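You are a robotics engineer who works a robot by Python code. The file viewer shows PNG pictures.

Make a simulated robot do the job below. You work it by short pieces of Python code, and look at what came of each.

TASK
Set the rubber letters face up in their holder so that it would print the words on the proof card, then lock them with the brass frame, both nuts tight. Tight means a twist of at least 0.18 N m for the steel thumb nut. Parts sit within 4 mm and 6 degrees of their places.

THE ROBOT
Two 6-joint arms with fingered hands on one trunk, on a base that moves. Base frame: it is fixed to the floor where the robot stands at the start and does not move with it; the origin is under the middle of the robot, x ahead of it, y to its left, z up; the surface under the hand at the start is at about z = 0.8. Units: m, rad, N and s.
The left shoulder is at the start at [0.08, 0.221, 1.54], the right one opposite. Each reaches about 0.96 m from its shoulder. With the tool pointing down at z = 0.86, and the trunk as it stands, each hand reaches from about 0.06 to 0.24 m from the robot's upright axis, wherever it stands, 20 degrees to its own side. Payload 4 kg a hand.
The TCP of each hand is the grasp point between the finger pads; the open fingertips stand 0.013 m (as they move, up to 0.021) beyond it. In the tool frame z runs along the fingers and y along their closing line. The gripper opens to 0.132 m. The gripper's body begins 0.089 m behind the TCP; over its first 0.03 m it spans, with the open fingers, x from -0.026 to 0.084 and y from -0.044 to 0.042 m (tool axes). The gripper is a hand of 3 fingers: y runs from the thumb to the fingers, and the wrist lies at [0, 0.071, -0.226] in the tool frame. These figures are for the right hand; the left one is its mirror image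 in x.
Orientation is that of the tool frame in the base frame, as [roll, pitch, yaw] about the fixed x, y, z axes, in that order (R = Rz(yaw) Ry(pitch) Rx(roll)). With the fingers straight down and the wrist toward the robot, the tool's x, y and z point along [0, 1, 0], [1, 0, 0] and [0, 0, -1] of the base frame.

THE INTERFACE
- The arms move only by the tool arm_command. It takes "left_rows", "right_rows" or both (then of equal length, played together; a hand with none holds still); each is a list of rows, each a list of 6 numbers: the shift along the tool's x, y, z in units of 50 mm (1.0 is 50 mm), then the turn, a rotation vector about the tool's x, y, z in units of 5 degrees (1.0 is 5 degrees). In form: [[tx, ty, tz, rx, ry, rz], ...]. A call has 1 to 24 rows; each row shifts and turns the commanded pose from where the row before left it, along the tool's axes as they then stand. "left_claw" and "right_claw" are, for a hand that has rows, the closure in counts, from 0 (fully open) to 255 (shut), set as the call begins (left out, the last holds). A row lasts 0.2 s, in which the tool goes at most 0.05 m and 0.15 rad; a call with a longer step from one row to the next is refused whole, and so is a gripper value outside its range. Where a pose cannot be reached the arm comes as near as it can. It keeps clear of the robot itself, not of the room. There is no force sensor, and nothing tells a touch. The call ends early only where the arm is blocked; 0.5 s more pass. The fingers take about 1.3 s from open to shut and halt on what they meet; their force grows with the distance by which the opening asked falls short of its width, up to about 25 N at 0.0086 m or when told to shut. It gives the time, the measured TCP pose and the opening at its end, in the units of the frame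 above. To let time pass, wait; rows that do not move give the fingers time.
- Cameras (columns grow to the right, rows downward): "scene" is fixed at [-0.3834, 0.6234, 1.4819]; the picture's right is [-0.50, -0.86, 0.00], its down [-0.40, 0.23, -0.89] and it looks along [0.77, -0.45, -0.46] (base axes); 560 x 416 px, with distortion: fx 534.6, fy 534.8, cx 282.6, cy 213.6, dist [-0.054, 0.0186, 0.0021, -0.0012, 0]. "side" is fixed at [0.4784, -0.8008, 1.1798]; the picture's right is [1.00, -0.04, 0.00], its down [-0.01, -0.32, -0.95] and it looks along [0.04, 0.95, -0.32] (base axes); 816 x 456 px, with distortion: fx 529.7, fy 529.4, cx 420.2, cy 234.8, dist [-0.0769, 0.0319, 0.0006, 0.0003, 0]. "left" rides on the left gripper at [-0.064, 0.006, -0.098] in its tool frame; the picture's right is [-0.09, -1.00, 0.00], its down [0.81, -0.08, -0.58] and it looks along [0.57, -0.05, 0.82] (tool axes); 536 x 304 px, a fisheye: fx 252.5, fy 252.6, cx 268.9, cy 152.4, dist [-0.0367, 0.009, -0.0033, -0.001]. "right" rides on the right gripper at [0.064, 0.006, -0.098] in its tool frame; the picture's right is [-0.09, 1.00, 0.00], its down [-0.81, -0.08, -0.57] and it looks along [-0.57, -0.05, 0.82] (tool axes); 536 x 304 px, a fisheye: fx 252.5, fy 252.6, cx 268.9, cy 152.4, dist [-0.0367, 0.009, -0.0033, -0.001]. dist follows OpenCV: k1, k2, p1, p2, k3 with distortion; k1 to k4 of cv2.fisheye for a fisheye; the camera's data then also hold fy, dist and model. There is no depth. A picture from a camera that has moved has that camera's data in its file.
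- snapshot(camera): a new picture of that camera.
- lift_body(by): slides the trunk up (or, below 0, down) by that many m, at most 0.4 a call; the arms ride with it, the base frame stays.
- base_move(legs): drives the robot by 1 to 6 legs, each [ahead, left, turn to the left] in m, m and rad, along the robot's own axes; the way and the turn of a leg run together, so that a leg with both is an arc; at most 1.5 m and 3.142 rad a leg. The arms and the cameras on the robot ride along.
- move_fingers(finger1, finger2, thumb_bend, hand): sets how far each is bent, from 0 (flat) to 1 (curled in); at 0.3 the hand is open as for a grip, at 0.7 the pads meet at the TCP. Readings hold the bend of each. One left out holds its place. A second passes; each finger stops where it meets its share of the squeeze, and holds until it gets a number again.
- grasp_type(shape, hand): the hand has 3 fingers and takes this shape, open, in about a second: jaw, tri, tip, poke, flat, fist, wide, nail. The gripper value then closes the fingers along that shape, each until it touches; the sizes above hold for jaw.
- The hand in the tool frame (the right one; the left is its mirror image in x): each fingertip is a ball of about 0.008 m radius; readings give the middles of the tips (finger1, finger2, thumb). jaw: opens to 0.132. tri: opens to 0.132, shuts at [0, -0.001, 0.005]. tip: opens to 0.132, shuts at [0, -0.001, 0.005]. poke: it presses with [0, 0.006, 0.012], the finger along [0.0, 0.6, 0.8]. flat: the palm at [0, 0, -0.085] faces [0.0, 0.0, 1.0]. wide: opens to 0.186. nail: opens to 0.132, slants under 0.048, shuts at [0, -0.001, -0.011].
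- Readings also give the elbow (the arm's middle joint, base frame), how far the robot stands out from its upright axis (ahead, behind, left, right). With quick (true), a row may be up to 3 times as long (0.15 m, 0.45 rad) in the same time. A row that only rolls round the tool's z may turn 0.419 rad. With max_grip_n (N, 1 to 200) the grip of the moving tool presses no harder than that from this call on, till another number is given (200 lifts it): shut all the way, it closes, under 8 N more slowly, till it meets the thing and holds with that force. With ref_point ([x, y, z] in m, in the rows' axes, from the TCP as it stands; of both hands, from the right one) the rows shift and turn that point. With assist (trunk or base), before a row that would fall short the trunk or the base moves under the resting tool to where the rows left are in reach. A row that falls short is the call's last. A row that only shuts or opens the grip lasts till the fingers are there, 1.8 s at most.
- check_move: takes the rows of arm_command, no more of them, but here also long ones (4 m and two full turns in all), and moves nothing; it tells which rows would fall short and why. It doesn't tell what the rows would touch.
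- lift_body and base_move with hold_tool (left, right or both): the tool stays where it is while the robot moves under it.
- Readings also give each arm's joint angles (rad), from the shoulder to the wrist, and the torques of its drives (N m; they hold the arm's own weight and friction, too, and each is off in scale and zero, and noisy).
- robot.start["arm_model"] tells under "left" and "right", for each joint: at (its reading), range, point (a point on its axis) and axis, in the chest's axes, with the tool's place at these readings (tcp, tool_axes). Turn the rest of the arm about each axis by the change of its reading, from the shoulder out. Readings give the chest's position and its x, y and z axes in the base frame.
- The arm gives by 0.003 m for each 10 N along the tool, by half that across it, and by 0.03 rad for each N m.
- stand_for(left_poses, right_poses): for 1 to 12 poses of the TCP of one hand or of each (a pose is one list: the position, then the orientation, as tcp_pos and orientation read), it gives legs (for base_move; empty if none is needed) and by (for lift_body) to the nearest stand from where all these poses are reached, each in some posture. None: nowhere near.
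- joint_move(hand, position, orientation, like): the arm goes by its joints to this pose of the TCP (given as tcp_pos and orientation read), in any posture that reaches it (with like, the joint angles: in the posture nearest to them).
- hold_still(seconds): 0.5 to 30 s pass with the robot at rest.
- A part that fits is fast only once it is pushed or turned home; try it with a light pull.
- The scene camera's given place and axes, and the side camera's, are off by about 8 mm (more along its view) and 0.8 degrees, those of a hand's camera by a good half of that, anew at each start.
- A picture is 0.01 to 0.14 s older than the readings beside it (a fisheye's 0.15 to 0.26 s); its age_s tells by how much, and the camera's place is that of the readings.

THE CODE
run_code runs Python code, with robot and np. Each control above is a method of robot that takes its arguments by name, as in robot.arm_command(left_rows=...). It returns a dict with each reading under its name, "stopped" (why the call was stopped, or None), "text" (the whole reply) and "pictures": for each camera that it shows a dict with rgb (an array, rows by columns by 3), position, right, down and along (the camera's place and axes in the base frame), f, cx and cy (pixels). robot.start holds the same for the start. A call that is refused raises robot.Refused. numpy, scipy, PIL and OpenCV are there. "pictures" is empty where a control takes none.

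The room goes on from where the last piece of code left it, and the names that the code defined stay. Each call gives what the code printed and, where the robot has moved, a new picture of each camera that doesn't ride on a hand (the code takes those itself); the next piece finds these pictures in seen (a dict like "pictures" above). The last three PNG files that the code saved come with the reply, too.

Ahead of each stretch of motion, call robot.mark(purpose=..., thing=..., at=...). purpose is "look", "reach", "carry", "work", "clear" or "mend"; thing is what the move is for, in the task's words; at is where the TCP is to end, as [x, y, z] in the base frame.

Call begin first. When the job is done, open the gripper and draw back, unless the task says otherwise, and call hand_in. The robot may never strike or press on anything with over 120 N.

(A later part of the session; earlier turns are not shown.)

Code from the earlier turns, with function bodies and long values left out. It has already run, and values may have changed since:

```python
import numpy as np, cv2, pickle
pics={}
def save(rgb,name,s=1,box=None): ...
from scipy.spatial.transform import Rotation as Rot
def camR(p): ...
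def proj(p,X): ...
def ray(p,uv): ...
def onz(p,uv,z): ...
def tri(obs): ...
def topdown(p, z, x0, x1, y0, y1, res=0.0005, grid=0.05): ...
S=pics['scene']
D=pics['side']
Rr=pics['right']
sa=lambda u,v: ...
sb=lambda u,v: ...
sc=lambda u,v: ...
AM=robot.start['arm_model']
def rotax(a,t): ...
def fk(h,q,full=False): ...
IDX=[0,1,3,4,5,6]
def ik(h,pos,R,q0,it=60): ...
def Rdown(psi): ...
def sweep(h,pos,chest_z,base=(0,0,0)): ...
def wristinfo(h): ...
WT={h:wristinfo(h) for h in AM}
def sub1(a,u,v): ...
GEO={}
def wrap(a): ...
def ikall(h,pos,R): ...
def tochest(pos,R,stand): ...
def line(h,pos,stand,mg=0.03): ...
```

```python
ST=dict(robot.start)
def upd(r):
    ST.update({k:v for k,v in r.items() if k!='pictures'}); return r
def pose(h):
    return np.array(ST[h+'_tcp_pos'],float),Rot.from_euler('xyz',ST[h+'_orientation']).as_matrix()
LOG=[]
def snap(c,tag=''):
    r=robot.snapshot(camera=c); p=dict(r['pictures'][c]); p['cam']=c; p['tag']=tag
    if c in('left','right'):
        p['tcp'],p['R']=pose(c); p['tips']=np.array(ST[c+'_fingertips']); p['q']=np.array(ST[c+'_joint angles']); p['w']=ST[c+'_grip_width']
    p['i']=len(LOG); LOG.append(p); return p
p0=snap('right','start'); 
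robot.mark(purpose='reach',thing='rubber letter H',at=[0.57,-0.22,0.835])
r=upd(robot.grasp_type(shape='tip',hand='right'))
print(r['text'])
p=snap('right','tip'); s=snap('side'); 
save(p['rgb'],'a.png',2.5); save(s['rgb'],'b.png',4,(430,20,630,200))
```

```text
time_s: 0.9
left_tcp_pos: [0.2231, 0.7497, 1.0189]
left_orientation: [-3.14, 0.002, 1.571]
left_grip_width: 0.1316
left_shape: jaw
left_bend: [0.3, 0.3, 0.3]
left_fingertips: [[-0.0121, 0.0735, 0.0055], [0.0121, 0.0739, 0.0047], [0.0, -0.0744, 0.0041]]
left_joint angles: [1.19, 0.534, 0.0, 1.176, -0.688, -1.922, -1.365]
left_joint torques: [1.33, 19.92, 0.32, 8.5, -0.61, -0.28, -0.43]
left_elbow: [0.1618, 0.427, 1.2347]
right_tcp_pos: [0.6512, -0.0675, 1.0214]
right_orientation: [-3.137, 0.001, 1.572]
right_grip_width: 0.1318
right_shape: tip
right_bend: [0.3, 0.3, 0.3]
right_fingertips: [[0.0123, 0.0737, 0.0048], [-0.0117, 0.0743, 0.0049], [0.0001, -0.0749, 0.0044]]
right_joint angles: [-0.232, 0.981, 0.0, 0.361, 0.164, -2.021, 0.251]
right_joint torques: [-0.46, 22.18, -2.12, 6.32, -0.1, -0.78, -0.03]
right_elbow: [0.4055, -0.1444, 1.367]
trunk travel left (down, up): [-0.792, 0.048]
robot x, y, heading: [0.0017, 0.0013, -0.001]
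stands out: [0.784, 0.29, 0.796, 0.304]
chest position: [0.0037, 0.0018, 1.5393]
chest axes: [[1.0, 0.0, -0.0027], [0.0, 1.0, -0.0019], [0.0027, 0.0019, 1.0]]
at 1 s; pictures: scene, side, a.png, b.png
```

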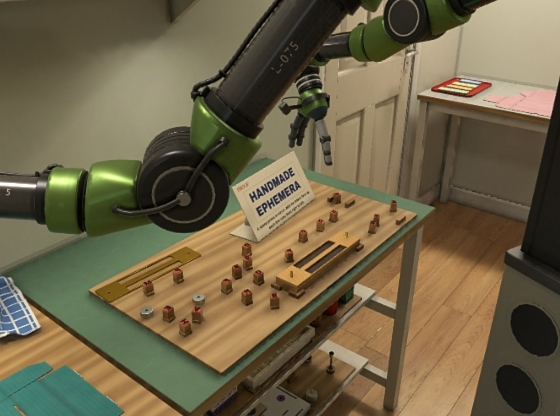

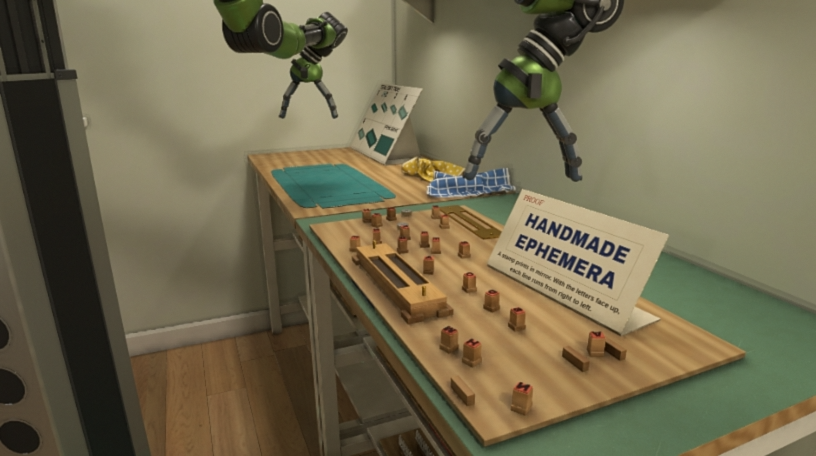

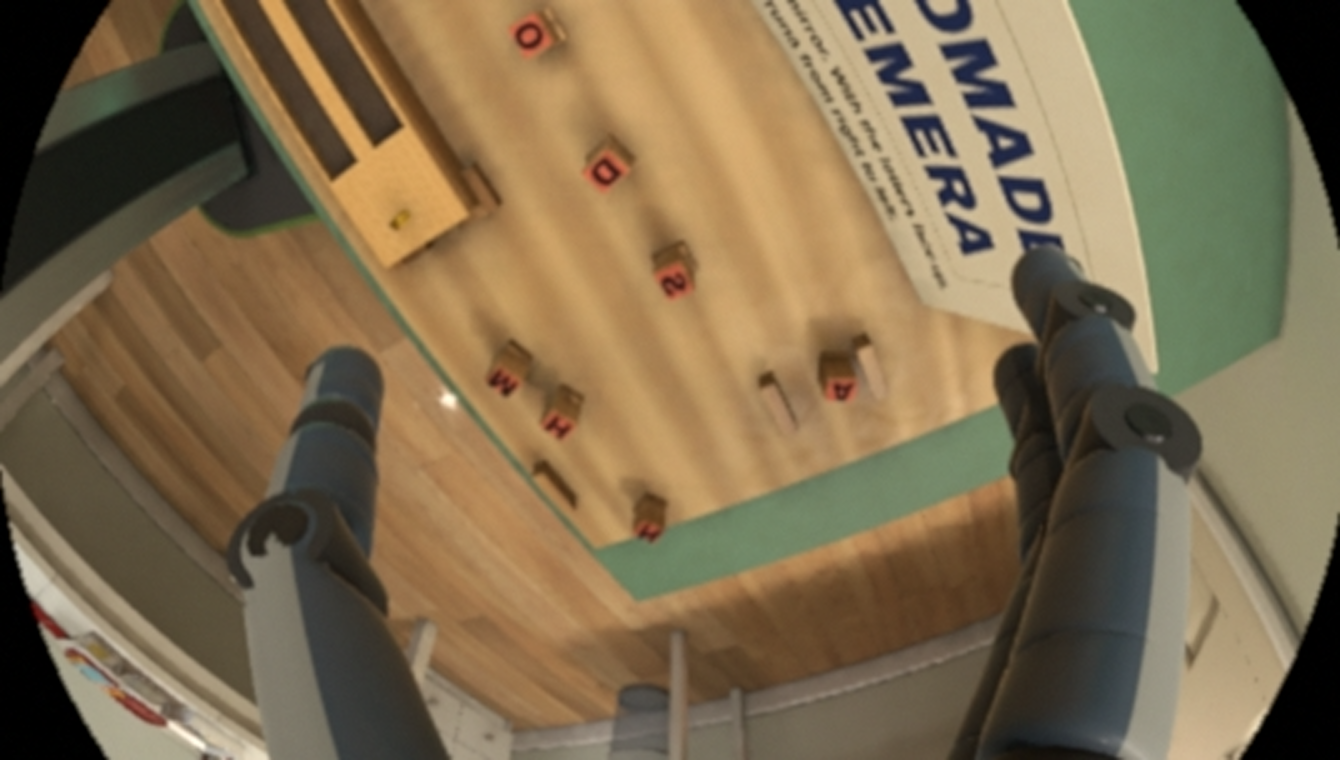

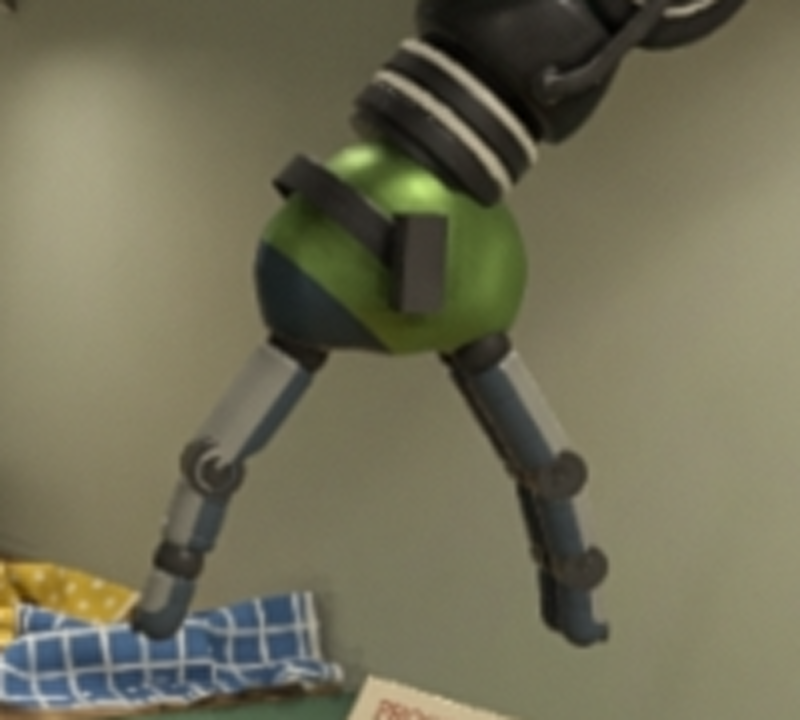

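```python
for pp in (p0,p):
    print(pp['position'],pp['R'].T@(pp['position']-pp['tcp']),(pp['R'].T@camR(pp).T).T.round(4))
def patch(p,c,z,half=0.025,res=0.00015):
    return topdown(p,z,c[0]-half,c[0]+half-1e-9,c[1]-half,c[1]+half-1e-9,res,0)
def mosaic(ims,n):
    h=max(i.shape[0] for i in ims); w=max(i.shape[1] for i in ims)
    out=np.zeros((h*((len(ims)+n-1)//n),w*n,3),np.uint8)
    for k,i in enumerate(ims): out[k//n*h:k//n*h+i.shape[0],k%n*w:k%n*w+i.shape[1]]=i
    return out
cs=[(0.592,-0.012),(0.618,-0.081),(0.644,-0.141),(0.733,-0.217),(0.542,-0.193),(0.567,-0.228),(0.61,-0.325)]
pa=dict(p0); pa['rgb']=((p0['rgb'].astype(int)+Rr['rgb'])//2).astype(np.uint8)
save(mosaic([patch(pa,c,0.835) for c in cs],4),'a.png')
save(topdown(pa,0.835,0.42,0.58,-0.13,0.06,0.00016,0.02),'b.png')
```

```text
[ 0.657  -0.0031  1.1179] [ 0.06419652  0.00522598 -0.09697812] [[-0.0941  0.9956 -0.0017]
 [-0.8148 -0.078  -0.5744]
 [-0.572  -0.0527  0.8185]]
[ 0.6568 -0.0031  1.1182] [ 0.06429638  0.00523259 -0.0968894 ] [[-0.0941  0.9956 -0.0023]
 [-0.8142 -0.0782 -0.5753]
 [-0.5729 -0.0523  0.8179]]
at 1 s; pictures: a.png, b.png
```

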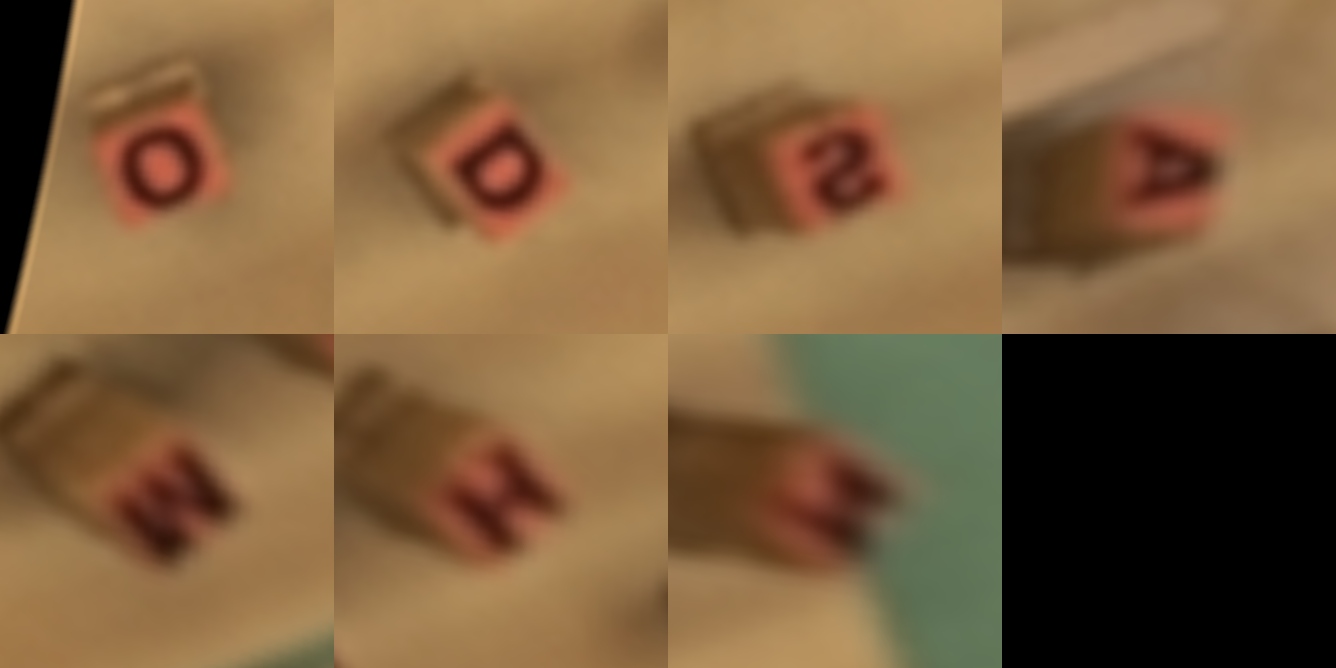

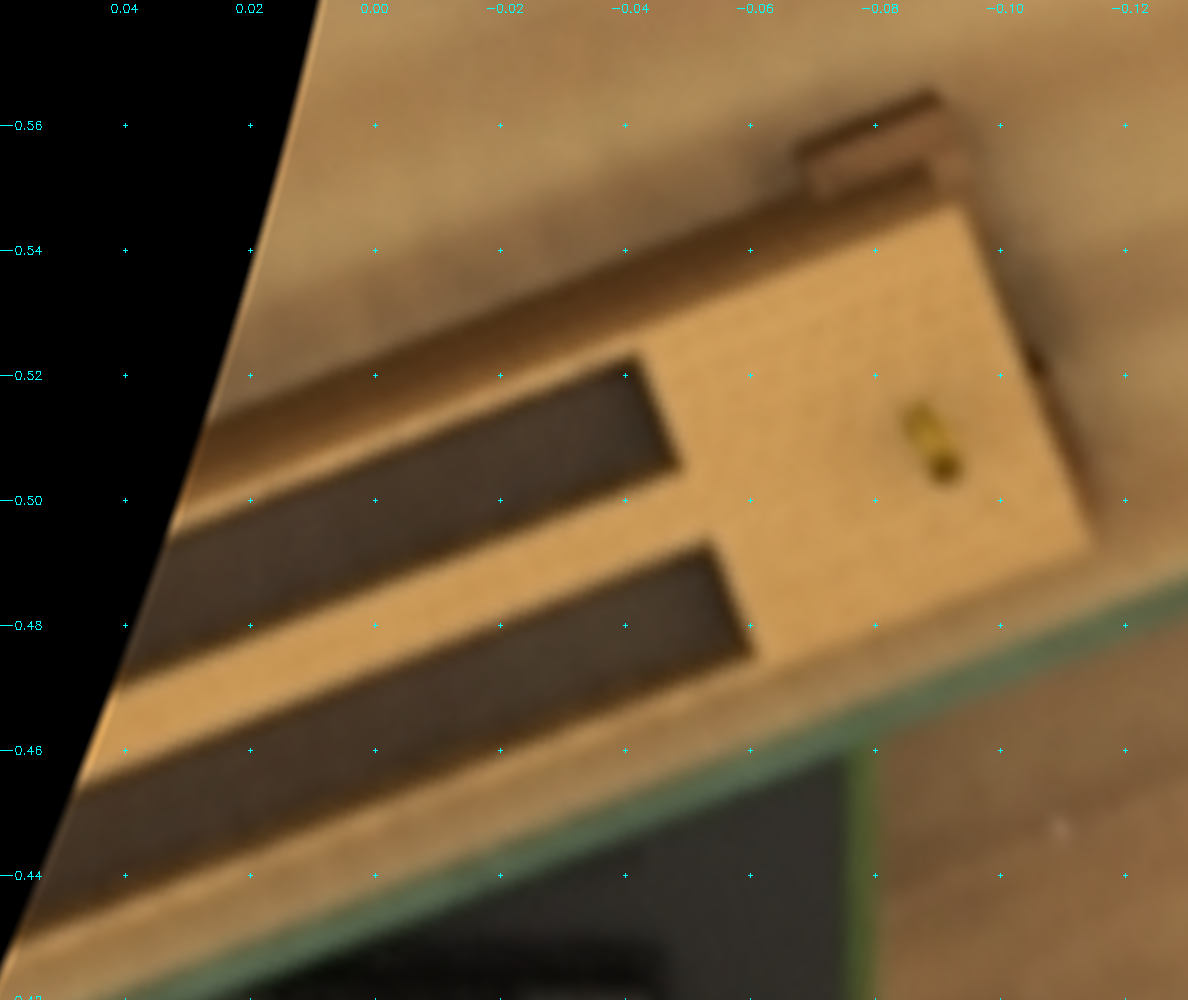

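```python
def smooth(n):
    t=np.arange(1,n+1)/n; return t*t*(3-2*t)
def pathmargin(h,wps,stand,branch=0,n=14):
    # wps: [(pos,psi)], returns the least joint margin on a continuous path (elbow bent branch)
    best=9; qp=None; who=-1
    for (a,pa_),(b,pb) in zip(wps[:-1],wps[1:]):
        for t in np.linspace(0,1,n):
            sol=[x for x in ikall(h,*tochest(np.array(a)*(1-t)+np.array(b)*t,Rdown(pa_*(1-t)+pb*t),stand)) if (x[0][5]>0)==bool(branch)]
            if not sol: return -9,-1
            x=max(sol,key=lambda x:x[0][3]); q=x[0]
            if qp is not None and np.abs(q-qp).max()>2: return -1,6
            m=x[1]; w=x[2]
            if q[3]-0.35<m: m=q[3]-0.35; w=3
            qp=q
            if m<best: best=m; who=w
    return round(best,2),who
HC=np.array([0.4705,0.022]); hn=np.array([np.cos(np.radians(22)),np.sin(np.radians(22))]); hu=np.array([hn[1],-hn[0]])
def slot(row,k): return HC+hn*(0.016 if row==0 else -0.016)+hu*(3.5-k)*0.017
RL=[('H',(0.567,-0.222),45,0,True),('A',(0.731,-0.21),-92,1,False),('N',(0.61,-0.315),55,2,True),('D',(0.617,-0.076),130,3,False),('M',(0.542,-0.187),-140,4,False)]
def options(h,xy,up,tgt,sym,stand):
    out=[]
    for u in ([up,up+180] if sym else [up]):
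        for pl in (22,202):
            d=(u-22+180)%360-180
            for dd in ([d,d-360*np.sign(d)] if abs(d)>140 else [d]):
                if sym and abs(dd)>120: continue
                m=pathmargin(h,[((*xy,0.835),pl+dd),((*xy,0.89),pl+dd),((*tgt,0.89),pl),((*tgt,0.855),pl)],stand,n=8 if abs(dd)<90 else 14)
                out.append((m[0],m[1],pl+dd,pl))
    return max(out)
for st in [(0,0,0),(0.0,0,11),(0.0,0,22),(0.04,-0.1,22),(0.0,0.05,30)]:
    for cz in [1.56,1.53,1.5,1.47,1.44,1.4]:
        print(st,cz,[(n,)+tuple(float(v) for v in options('right',xy,up,slot(0,k),sym,st+(cz,))) for n,xy,up,k,sym in RL])
```

```text
(0, 0, 0) 1.56 [('H', -1.0, 6.0, 225.0, 202.0), ('A', -9.0, -1.0, 88.0, 202.0), ('N', -1.0, 6.0, 235.0, 202.0), ('D', -9.0, -1.0, 310.0, 202.0), ('M', -1.0, 6.0, 220.0, 22.0)]
(0, 0, 0) 1.53 [('H', -0.06, 5.0, 45.0, 22.0), ('A', -9.0, -1.0, 88.0, 202.0), ('N', -1.0, 6.0, 235.0, 202.0), ('D', -0.04, 5.0, 130.0, 22.0), ('M', 0.0, 5.0, 40.0, 202.0)]
(0, 0, 0) 1.5 [('H', -0.17, 5.0, 45.0, 22.0), ('A', -9.0, -1.0, 88.0, 202.0), ('N', -1.0, 6.0, 235.0, 202.0), ('D', -0.15, 5.0, 130.0, 22.0), ('M', -0.09, 5.0, 40.0, 202.0)]
(0, 0, 0) 1.47 [('H', -0.27, 5.0, 45.0, 22.0), ('A', -9.0, -1.0, 88.0, 202.0), ('N', -0.27, 5.0, 55.0, 22.0), ('D', -0.25, 5.0, 130.0, 22.0), ('M', -0.18, 5.0, 40.0, 202.0)]
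(0, 0, 0) 1.44 [('H', -0.36, 5.0, 45.0, 22.0), ('A', -9.0, -1.0, 88.0, 202.0), ('N', -0.36, 5.0, 55.0, 22.0), ('D', -0.34, 5.0, 130.0, 22.0), ('M', -0.26, 5.0, 40.0, 202.0)]
(0, 0, 0) 1.4 [('H', -0.47, 5.0, 45.0, 22.0), ('A', -9.0, -1.0, 88.0, 202.0), ('N', -0.47, 5.0, 55.0, 22.0), ('D', -0.45, 5.0, 130.0, 22.0), ('M', -0.36, 5.0, 40.0, 202.0)]
(0.0, 0, 11) 1.56 [('H', -0.05, 5.0, 45.0, 22.0), ('A', -9.0, -1.0, 88.0, 202.0), ('N', -1.0, 6.0, 235.0, 202.0), ('D', -0.03, 5.0, 130.0, 22.0), ('M', 0.03, 5.0, 40.0, 202.0)]
(0.0, 0, 11) 1.53 [('H', -0.16, 5.0, 45.0, 22.0), ('A', -9.0, -1.0, 88.0, 202.0), ('N', -0.15, 5.0, 55.0, 22.0), ('D', -0.14, 5.0, 130.0, 22.0), ('M', -0.06, 5.0, 40.0, 202.0)]
(0.0, 0, 11) 1.5 [('H', -0.25, 5.0, 45.0, 22.0), ('A', -9.0, -1.0, 88.0, 202.0), ('N', -0.25, 5.0, 55.0, 22.0), ('D', -0.23, 5.0, 130.0, 22.0), ('M', -0.14, 5.0, 40.0, 202.0)]
(0.0, 0, 11) 1.47 [('H', -0.34, 5.0, 45.0, 22.0), ('A', -9.0, -1.0, 88.0, 202.0), ('N', -0.34, 5.0, 55.0, 22.0), ('D', -0.33, 5.0, 130.0, 22.0), ('M', -0.23, 5.0, 40.0, 202.0)]
(0.0, 0, 11) 1.44 [('H', -0.43, 5.0, 45.0, 22.0), ('A', -9.0, -1.0, 88.0, 202.0), ('N', -0.43, 5.0, 55.0, 22.0), ('D', -0.41, 5.0, 130.0, 22.0), ('M', -0.3, 5.0, 40.0, 202.0)]
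(0.0, 0, 11) 1.4 [('H', -0.54, 5.0, 45.0, 22.0), ('A', -0.04, 6.0, 88.0, 202.0), ('N', -0.54, 5.0, 55.0, 22.0), ('D', -0.52, 5.0, 130.0, 22.0), ('M', -0.4, 5.0, 40.0, 202.0)]
(0.0, 0, 22) 1.56 [('H', -0.11, 5.0, 45.0, 22.0), ('A', -9.0, -1.0, 88.0, 202.0), ('N', -0.11, 5.0, 55.0, 22.0), ('D', -0.1, 5.0, 130.0, 22.0), ('M', 0.01, 5.0, 40.0, 202.0)]
(0.0, 0, 22) 1.53 [('H', -0.21, 5.0, 45.0, 22.0), ('A', -9.0, -1.0, 88.0, 202.0), ('N', -0.21, 5.0, 55.0, 22.0), ('D', -0.2, 5.0, 130.0, 22.0), ('M', -0.08, 5.0, 40.0, 202.0)]
(0.0, 0, 22) 1.5 [('H', -0.3, 5.0, 45.0, 22.0), ('A', -9.0, -1.0, 88.0, 202.0), ('N', -0.3, 5.0, 55.0, 22.0), ('D', -0.29, 5.0, 130.0, 22.0), ('M', -0.16, 5.0, 40.0, 202.0)]
(0.0, 0, 22) 1.47 [('H', -0.39, 5.0, 45.0, 22.0), ('A', -0.05, 6.0, 88.0, 202.0), ('N', -0.39, 5.0, 55.0, 22.0), ('D', -0.38, 5.0, 130.0, 22.0), ('M', -0.24, 5.0, 40.0, 202.0)]
(0.0, 0, 22) 1.44 [('H', -0.47, 5.0, 45.0, 22.0), ('A', -0.06, 6.0, 88.0, 202.0), ('N', -0.47, 5.0, 55.0, 22.0), ('D', -0.47, 5.0, 130.0, 22.0), ('M', -0.31, 5.0, 40.0, 202.0)]
(0.0, 0, 22) 1.4 [('H', -0.59, 5.0, 45.0, 22.0), ('A', -0.06, 6.0, 88.0, 202.0), ('N', -0.58, 5.0, 55.0, 22.0), ('D', -0.58, 5.0, 130.0, 22.0), ('M', -0.41, 5.0, 40.0, 202.0)]
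(0.04, -0.1, 22) 1.56 [('H', -0.12, 5.0, 45.0, 22.0), ('A', -9.0, -1.0, 88.0, 202.0), ('N', -0.11, 5.0, 55.0, 22.0), ('D', -0.06, 5.0, 130.0, 22.0), ('M', -0.01, 5.0, -140.0, 22.0)]
(0.04, -0.1, 22) 1.53 [('H', -0.21, 5.0, 45.0, 22.0), ('A', -0.16, 5.0, -92.0, 22.0), ('N', -0.21, 5.0, 55.0, 22.0), ('D', -0.16, 5.0, 130.0, 22.0), ('M', -0.11, 5.0, -140.0, 22.0)]
(0.04, -0.1, 22) 1.5 [('H', -0.3, 5.0, 45.0, 22.0), ('A', 0.22, 3.0, 88.0, 202.0), ('N', -0.3, 5.0, 55.0, 22.0), ('D', -0.26, 5.0, 130.0, 22.0), ('M', -0.2, 5.0, -140.0, 22.0)]
(0.04, -0.1, 22) 1.47 [('H', -0.39, 5.0, 45.0, 22.0), ('A', 0.27, 5.0, 88.0, 202.0), ('N', -0.39, 5.0, 55.0, 22.0), ('D', -0.35, 5.0, 130.0, 22.0), ('M', -0.29, 5.0, -140.0, 22.0)]
(0.04, -0.1, 22) 1.44 [('H', -0.48, 5.0, 45.0, 22.0), ('A', 0.2, 5.0, 88.0, 202.0), ('N', -0.47, 5.0, 55.0, 22.0), ('D', -0.43, 5.0, 130.0, 22.0), ('M', -0.37, 5.0, -140.0, 22.0)]
(0.04, -0.1, 22) 1.4 [('H', -0.59, 5.0, 45.0, 22.0), ('A', 0.11, 5.0, 88.0, 202.0), ('N', -0.59, 5.0, 55.0, 22.0), ('D', -0.54, 5.0, 130.0, 22.0), ('M', -0.47, 5.0, -140.0, 22.0)]
(0.0, 0.05, 30) 1.56 [('H', 0.13, 6.0, 225.0, 202.0), ('A', -9.0, -1.0, 88.0, 202.0), ('N', -0.04, 6.0, 235.0, 202.0), ('D', -0.14, 6.0, 310.0, 202.0), ('M', -0.05, 6.0, 40.0, 202.0)]
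(0.0, 0.05, 30) 1.53 [('H', 0.11, 6.0, 225.0, 202.0), ('A', -9.0, -1.0, 88.0, 202.0), ('N', -0.05, 6.0, 235.0, 202.0), ('D', -0.14, 6.0, 310.0, 202.0), ('M', -0.06, 6.0, 40.0, 202.0)]
(0.0, 0.05, 30) 1.5 [('H', 0.1, 6.0, 225.0, 202.0), ('A', -1.0, 6.0, 88.0, 202.0), ('N', -0.06, 6.0, 235.0, 202.0), ('D', -0.14, 6.0, 310.0, 202.0), ('M', -0.09, 5.0, 40.0, 202.0)]
(0.0, 0.05, 30) 1.47 [('H', 0.08, 6.0, 225.0, 202.0), ('A', -0.42, 5.0, -92.0, 22.0), ('N', -0.06, 6.0, 235.0, 202.0), ('D', -0.14, 6.0, 310.0, 202.0), ('M', -0.17, 5.0, 40.0, 202.0)]
(0.0, 0.05, 30) 1.44 [('H', 0.07, 6.0, 225.0, 202.0), ('A', -0.5, 5.0, -92.0, 22.0), ('N', -0.07, 6.0, 235.0, 202.0), ('D', -0.17, 5.0, 310.0, 202.0), ('M', -0.24, 5.0, 40.0, 202.0)]
(0.0, 0.05, 30) 1.4 [('H', 0.05, 6.0, 225.0, 202.0), ('A', -0.62, 5.0, -92.0, 22.0), ('N', -0.07, 6.0, 235.0, 202.0), ('D', -0.26, 5.0, 310.0, 202.0), ('M', -0.33, 5.0, 40.0, 202.0)]
at 1 s; pictures: none, as the robot has not moved
```

```python
from scipy.spatial.transform import Slerp
from scipy.interpolate import PchipInterpolator
def psi_of(R): return np.degrees(np.arctan2(R[1,1],R[0,1]))
CMD={h:pose(h) for h in('left','right')}
PSI={h:psi_of(CMD[h][1]) for h in CMD}
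def curstand():
    x,y,th=ST['robot x, y, heading']; c=ST['chest position']; return (c[0],c[1],np.degrees(th),c[2])
def rows_from(P0,R0,poses):
    rows=[]
    for P,R in poses:
        rows.append(np.r_[R0.T@(P-P0)/0.05,np.degrees(Rot.from_matrix(R0.T@R).as_rotvec())/5].tolist()); P0,R0=P,R
    return rows
def curve(P0,R0,psi0,wps,vmax=0.04,wmax=0.135,n=None,rnd=0.02):
    # wps: [(pos,psi[,extra tool rotation])]; a rounded path with eased ends
    K=[np.r_[P0,psi0,Rot.from_matrix(Rdown(psi0).T@R0).as_rotvec()]]
    for w in wps: K.append(np.r_[w[0],w[1],w[2] if len(w)>2 else np.zeros(3)])
    K=np.array(K); d=np.diff(K,axis=0)
    L=np.maximum(np.linalg.norm(d[:,:3],axis=1)/vmax,np.hypot(np.radians(d[:,3]),np.linalg.norm(d[:,4:],axis=1))/wmax)
    L=np.maximum(L,0.7 if len(L)>1 else 1e-3); s=np.r_[0,np.cumsum(L)]; T=s[-1]
    ss=np.linspace(0,T,400); Y=np.stack([np.interp(ss,s,K[:,j]) for j in range(7)],1)
    k=int(min(0.45,L.min()*0.45)/T*400)
    if k>0 and len(L)>1:
        Yp=np.r_[2*Y[0]-Y[k:0:-1],Y,2*Y[-1]-Y[-2:-k-2:-1]]; Y=np.stack([np.convolve(Yp[:,j],np.ones(2*k+1)/(2*k+1),'valid') for j in range(7)],1)
    if n is None: n=int(np.ceil(T+1))
    w=np.ones(n); 
    if n>=3: w[0]=w[-1]=0.5
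    t=np.cumsum(w)/w.sum()*T
    Z=np.stack([np.interp(t,ss,Y[:,j]) for j in range(7)],1)
    return [(z[:3],Rdown(z[3])@Rot.from_rotvec(z[4:]).as_matrix()) for z in Z]
def margins(h,poses,stand=None):
    stand=stand or curstand(); out=[]
    for P,R in poses:
        sol=[x for x in ikall(h,*tochest(P,R,stand)) if x[0][5]<0]
        if not sol: out.append((-9,-1,np.full(7,np.nan))); continue
        x=max(sol,key=lambda x:x[0][3]); out.append((x[1],x[2],x[0]))
    return out
def go(left=None,right=None,dry=False,lc=None,rc=None,vmax=0.04,wmax=0.135,n=None,**kw):
    W={h:w for h,w in(('left',left),('right',right)) if w is not None}
    N=n or max(len(curve(*CMD[h],PSI[h],W[h],vmax,wmax)) for h in W)
    C={h:curve(*CMD[h],PSI[h],W[h],vmax,wmax,N) for h in W}
    rows={h:rows_from(*CMD[h],C[h]) for h in W}
    bad=False
    for h in W:
        m=margins(h,C[h]); k=int(np.argmin([x[0] for x in m])); Q=np.array([x[2] for x in m])
        jump=np.nanmax(np.abs(np.diff(Q,axis=0))) if len(Q)>1 else 0
        if dry or m[k][0]<0.03 or jump>1: print(h,'rows',N,'least margin %.3f joint %d row %d'%(m[k][0],m[k][1],k),'jump %.2f'%jump,'end',m[-1][2].round(2))
        if m[k][0]<-0.02 or jump>2: bad=True
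    if dry:
        return robot.check_move(**{h+'_rows':rows[h][:24] for h in W})['text']
    if bad and not kw.pop('force',False): raise Exception('out of reach')
    kw.pop('force',None)
    for i in range(0,N,24):
        a={h+'_rows':rows[h][i:i+24] for h in W}
        if lc is not None and i==0: a['left_claw']=int(lc)
        if rc is not None and i==0: a['right_claw']=int(rc)
        r=upd(robot.arm_command(**a,**kw))
        if r['stopped']: print('STOPPED',r['stopped']); break
    for h in W:
        CMD[h]=C[h][-1]; PSI[h]=W[h][-1][1]
        P,R=pose(h); e=P-CMD[h][0]; er=np.degrees(Rot.from_matrix(R@CMD[h][1].T).as_rotvec())
        print(h,'t',ST['time_s'],'at',P,'err mm',(e*1000).round(1),'deg',er.round(2),'w',ST[h+'_grip_width'],'cz',ST['chest position'][2])
        if r['stopped']: CMD[h]=(P,R); PSI[h]+=(psi_of(R)-PSI[h]+180)%360-180
    return r
print(go(left=[((0.40,0.30,0.93),-68)],right=[((0.56,-0.19,0.94),70)],dry=True))
```

```text
left rows 14 least margin 0.087 joint 5 row 1 jump 0.13 end [ 0.04 -0.1   0.    1.75 -0.68 -1.86 -1.36]
right rows 14 least margin -9.000 joint -1 row 0 jump 0.12 end [-0.19  0.37  0.    1.2  -0.62 -1.91 -1.14]
right hand would fall short: row 2, 3, 4, 5, 6, 7, 8, 9, 10, 11, 12, 13, 14 (row 2: joint 5 at its end (1 is at the shoulder); short by 0.014 m and 0.087 rad; another posture of the arm reaches the last pose; with assist the robot looks for a place from which the rows are in reach)
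left fingertips at the last pose, as now bent (base frame): [[0.416, 0.226, 0.926], [0.438, 0.235, 0.926], [0.371, 0.369, 0.927]]
right fingertips at the last pose, as now bent (base frame): [[0.572, -0.117, 0.935], [0.595, -0.126, 0.935], [0.532, -0.262, 0.936]]
at 1 s; pictures: scene, side
```

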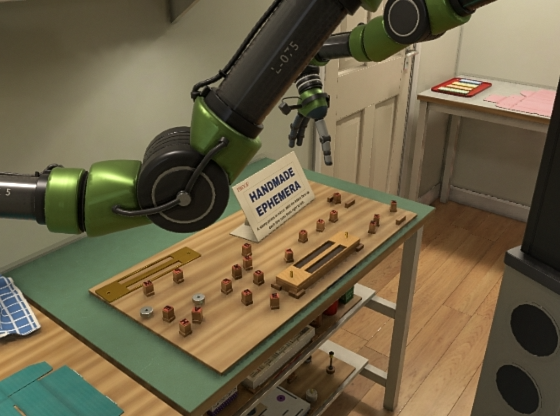

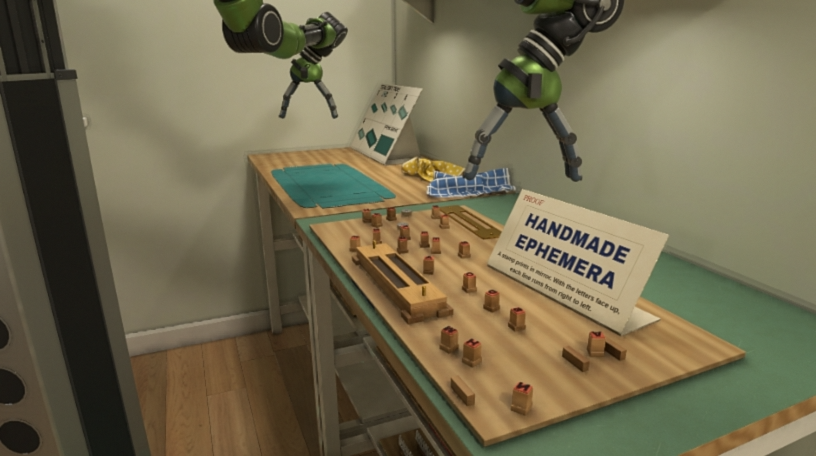

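```python
wr=[((0.655,-0.11,1.005),40),((0.56,-0.19,0.94),70)]
print([round(float(x[0]),2) for x in margins('right',curve(*CMD['right'],PSI['right'],wr,n=14))])
print(go(left=[((0.40,0.30,0.93),-68)],right=wr,dry=True))
```

```text
[-9.0, -9.0, -9.0, -9.0, -9.0, -9.0, -9.0, 0.03, -0.02, -0.03, -0.01, 0.02, 0.07, 0.1]
left rows 14 least margin 0.087 joint 5 row 1 jump 0.13 end [ 0.04 -0.1   0.    1.75 -0.68 -1.86 -1.36]
right rows 14 least margin -9.000 joint -1 row 0 jump 0.23 end [-0.19  0.37  0.    1.2  -0.62 -1.91 -1.14]
right hand would fall short: row 9, 10, 11, 12, 13, 14 (row 9: joint 5 at its end (1 is at the shoulder); short by 0.02 m and 0.087 rad; another posture of the arm reaches the last pose; with assist the robot looks for a place from which the rows are in reach)
left fingertips at the last pose, as now bent (base frame): [[0.416, 0.226, 0.926], [0.438, 0.235, 0.926], [0.371, 0.369, 0.927]]
right fingertips at the last pose, as now bent (base frame): [[0.572, -0.118, 0.935], [0.595, -0.126, 0.935], [0.532, -0.262, 0.936]]
at 1 s; pictures: scene, side
```

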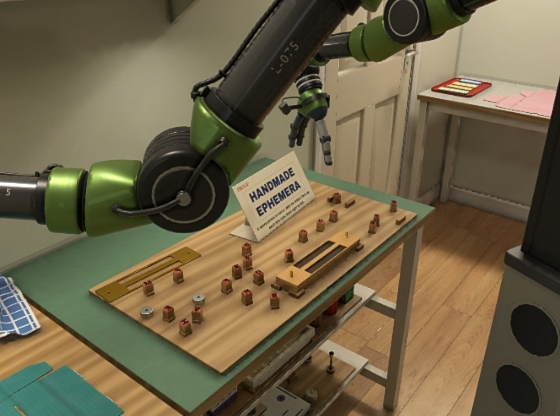

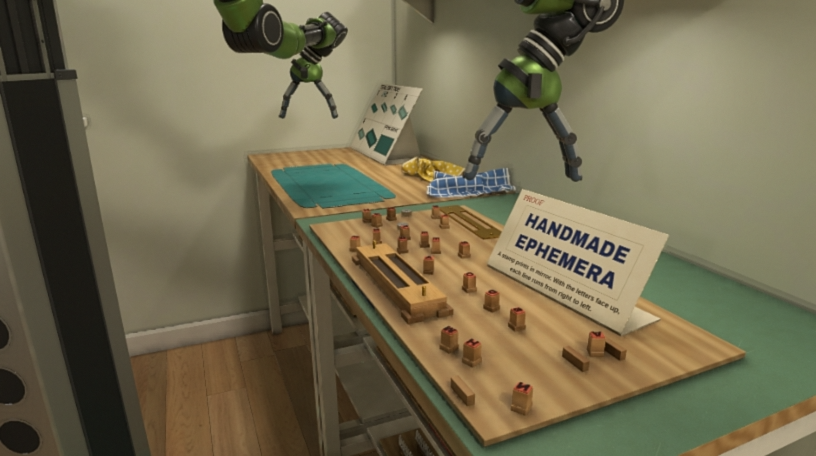

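```python
wr=[((0.61,-0.13,0.985),35,np.radians([0,0,0])),((0.56,-0.19,0.94),70)]
q0=np.array(ST['right_joint angles']); q1=margins('right',[(np.array(wr[-1][0]),Rdown(70))])[0][2]
cz=np.array(ST['chest position'])
wr=[]
for t in (0.25,0.5,0.75):
    q=q0+(q1-q0)*t; q[5]+=0.04; P,R=fk('right',q); ps=psi_of(R); wr.append((P+cz,ps,Rot.from_matrix(Rdown(ps).T@R).as_rotvec()))
wr.append(((0.56,-0.19,0.94),70))
print([(np.round(w[0],3),round(w[1])) for w in wr])
t=go(left=[((0.40,0.30,0.93),-68)],right=wr,dry=True); print(t)
if 'fall short' not in t:
    robot.mark(purpose='reach',thing='rubber letter H (right hand); left hand comes over its letters',at=[0.56,-0.19,0.94])
    r=go(left=[((0.40,0.30,0.93),-68)],right=wr,rc=175,force=True)
    print(r['text'])
    pl=snap('left'); pr=snap('right')
    save(pl['rgb'],'a.png',2.7); save(pr['rgb'],'b.png',2.7)
    save(topdown(pl,0.837,0.35,0.7,0.0,0.53,0.00035),'c.png')
```

```text
[(array([ 0.661, -0.089,  0.986]), 18), (array([ 0.645, -0.115,  0.96 ]), 36), (array([ 0.614, -0.148,  0.944]), 55), (array([ 0.56, -0.19,  0.94]), 70)]
left rows 14 least margin 0.087 joint 5 row 1 jump 0.13 end [ 0.04 -0.1   0.    1.75 -0.68 -1.86 -1.36]
right rows 14 least margin -9.000 joint -1 row 0 jump 0.12 end [-0.19  0.37  0.    1.2  -0.62 -1.91 -1.14]
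every row is in reach
left fingertips at the last pose, as now bent (base frame): [[0.416, 0.226, 0.926], [0.438, 0.235, 0.926], [0.371, 0.369, 0.927]]
right fingertips at the last pose, as now bent (base frame): [[0.572, -0.118, 0.935], [0.595, -0.126, 0.935], [0.532, -0.262, 0.936]]
right rows 14 least margin -9.000 joint -1 row 0 jump 0.12 end [-0.19  0.37  0.    1.2  -0.62 -1.91 -1.14]
left t 4.9 at [0.3999 0.3017 0.9303] err mm [-0.1  1.7  0.3] deg [ 0.14 -0.25  0.12] w 0.1316 cz 1.5396
right t 4.9 at [ 0.5588 -0.1918  0.9403] err mm [-1.2 -1.8  0.3] deg [ 0.08 -0.21 -0.2 ] w 0.0403 cz 1.5396
time_s: 4.9
left_tcp_pos: [0.3999, 0.3017, 0.9303]
left_orientation: [-3.141, -0.005, 0.386]
left_grip_width: 0.1316
left_shape: jaw
left_bend: [0.3, 0.3, 0.3]
left_fingertips: [[-0.0121, 0.0735, 0.0055], [0.0121, 0.0739, 0.0047], [0.0, -0.0744, 0.0041]]
left_joint angles: [0.038, -0.105, 0.0, 1.77, -0.684, -1.861, -1.358]
left_joint torques: [1.53, 8.27, 0.22, 7.88, -0.74, -0.16, -0.48]
left_elbow: [0.0815, 0.2198, 1.1651]
right_tcp_pos: [0.5588, -0.1918, 0.9403]
right_orientation: [3.139, 0.003, 2.789]
right_grip_width: 0.0403
right_shape: tip
right_bend: [0.58, 0.58, 0.58]
right_fingertips: [[0.0118, 0.0277, 0.0062], [-0.0121, 0.0275, 0.0058], [-0.0002, -0.0304, 0.0041]]
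right_joint angles: [-0.19, 0.356, 0.0, 1.225, -0.625, -1.911, -1.141]
right_joint torques: [-0.14, 13.5, -2.05, 7.69, -0.73, -0.57, -0.1]
right_elbow: [0.2442, -0.1891, 1.2033]
left joints allow a turn about the tool's z of: [1.571, -0.175]
right joints allow a turn about the tool's z of: [0.175, -1.745]
trunk travel left (down, up): [-0.792, 0.048]
robot x, y, heading: [0.0017, 0.0013, -0.001]
stands out: [0.634, 0.29, 0.384, 0.304]
chest position: [0.0036, 0.0009, 1.5396]
chest axes: [[1.0, 0.0, -0.0022], [0.0, 1.0, -0.0002], [0.0022, 0.0002, 1.0]]
at 5 s; pictures: scene, side, a.png, b.png, c.png
```

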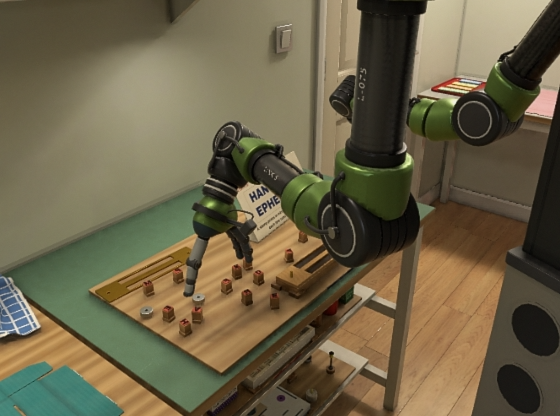

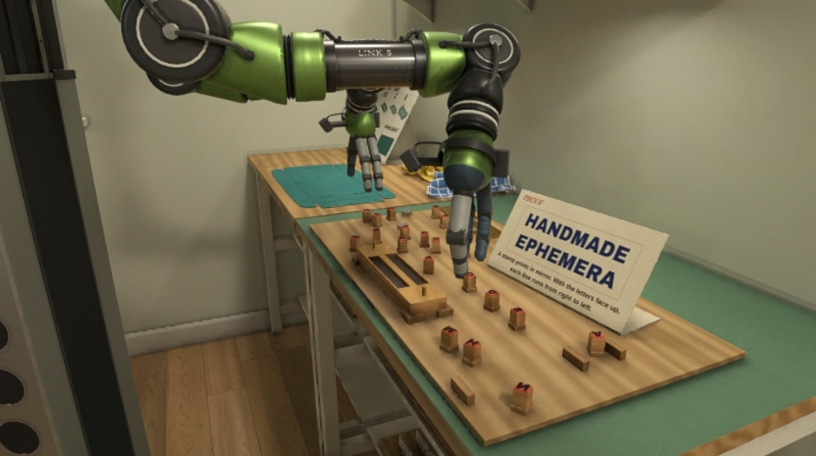

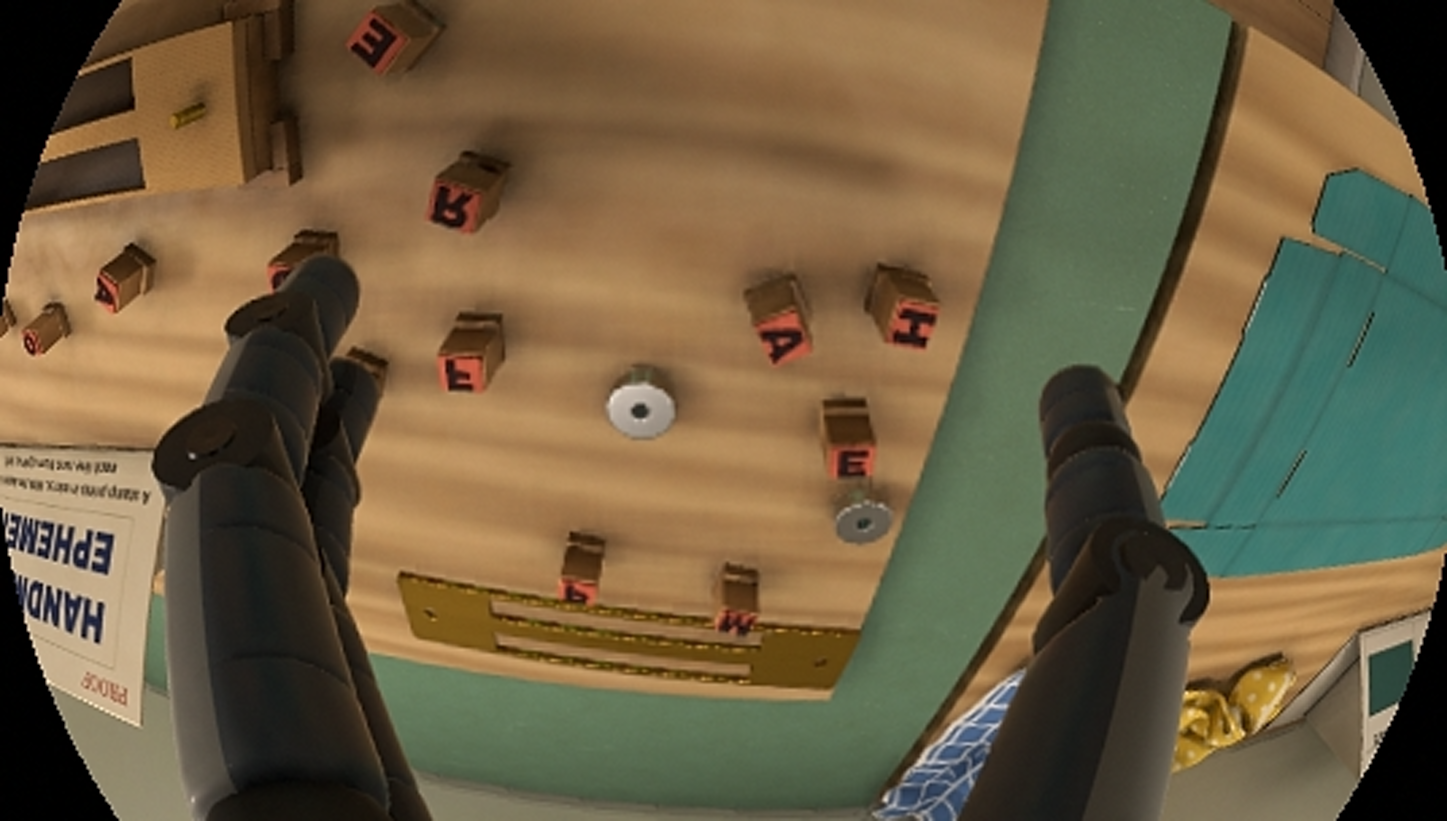

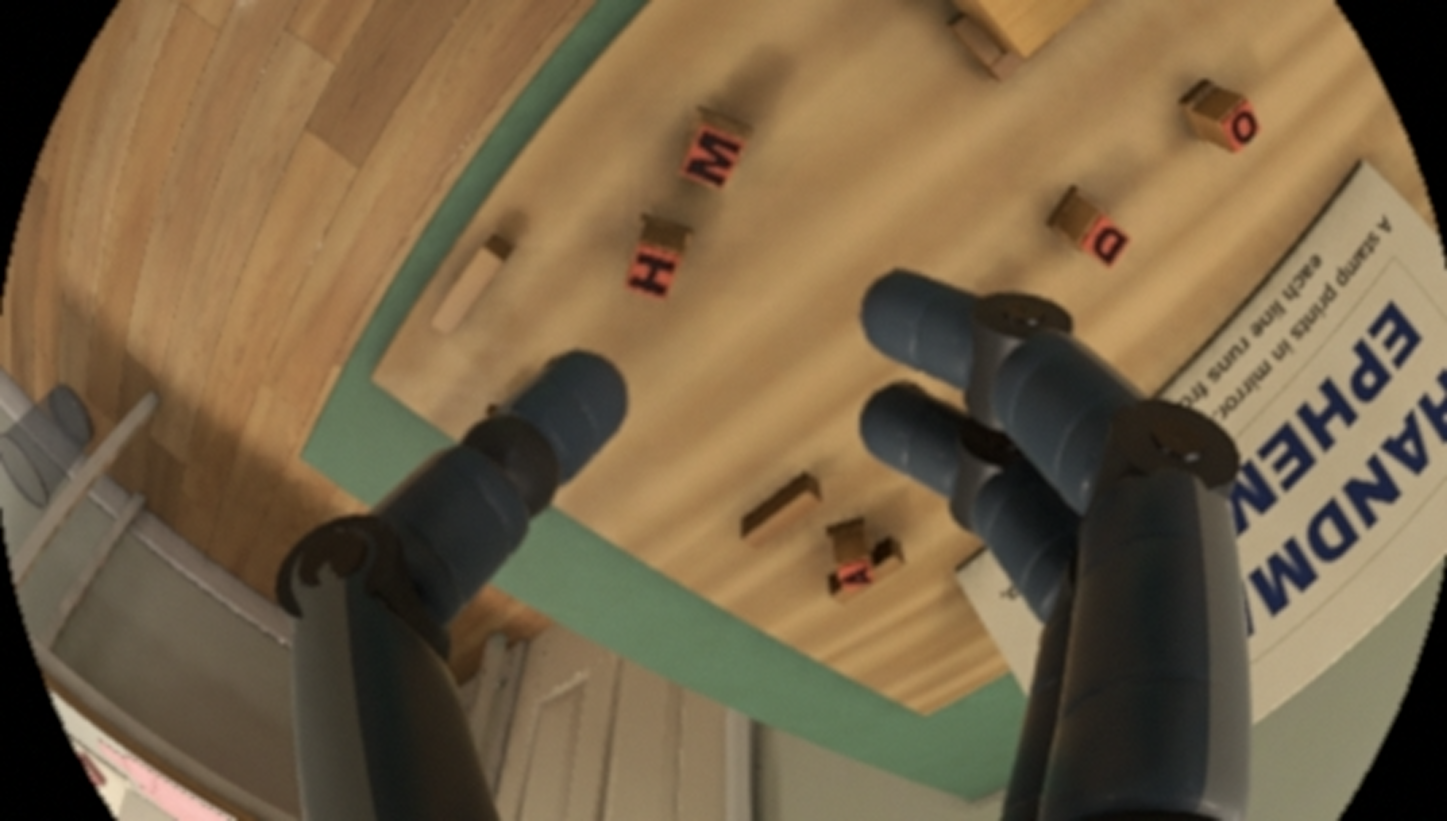

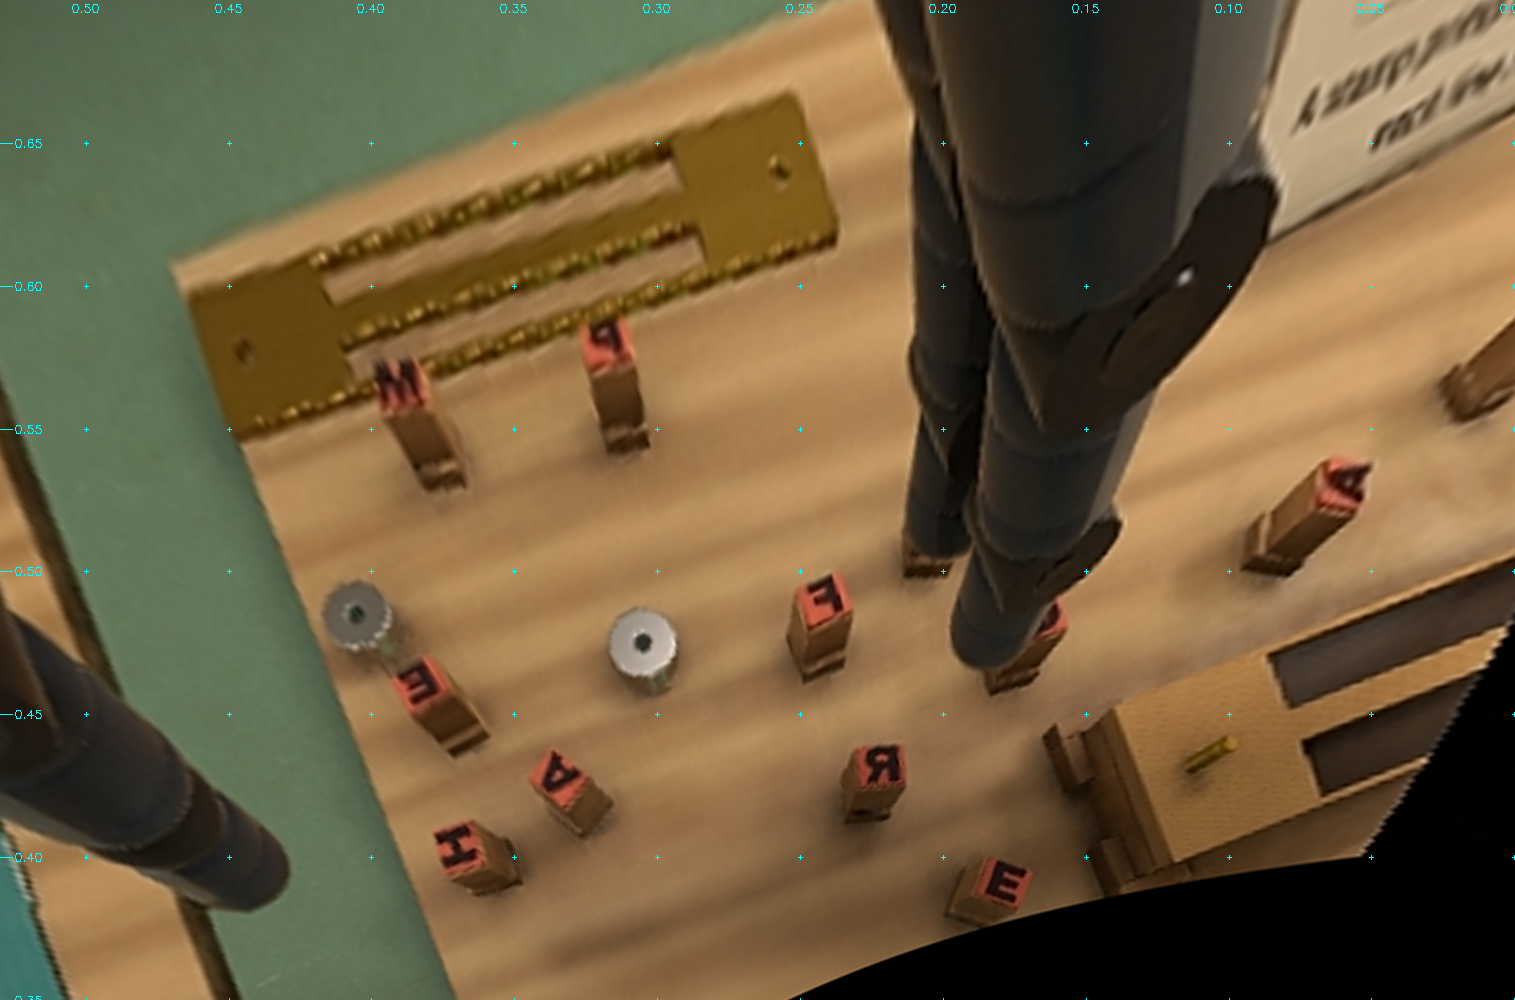

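```python
import os
print(os.cpu_count())
def snapn(c,n=4,tag=''):
    p=snap(c,tag); acc=p['rgb'].astype(np.float32)
    for i in range(n-1): acc+=robot.snapshot(camera=c)['pictures'][c]['rgb']
    p['avg']=acc/n; p['rgb']=np.clip(acc/n+.5,0,255).astype(np.uint8); return p
a1=pl['rgb'].astype(int); pl=snapn('left'); print('noise',np.std(a1-pl['rgb'])); pr=snapn('right')
def zoom(p,box,s,gam=0.8):
    im=p['rgb'][box[1]:box[3],box[0]:box[2]]
    im=cv2.resize(im,None,fx=s,fy=s,interpolation=cv2.INTER_CUBIC)
    return (255*(im/255.)**gam).astype(np.uint8)
save(zoom(pl,(0,0,200,155),7),'a.png'); save(zoom(pl,(200,85,360,245),7),'b.png'); save(zoom(pl,(140,190,330,265),8),'c.png')
```

```text
2
noise 2.9954341987547397
at 5 s; pictures: a.png, b.png, c.png
```

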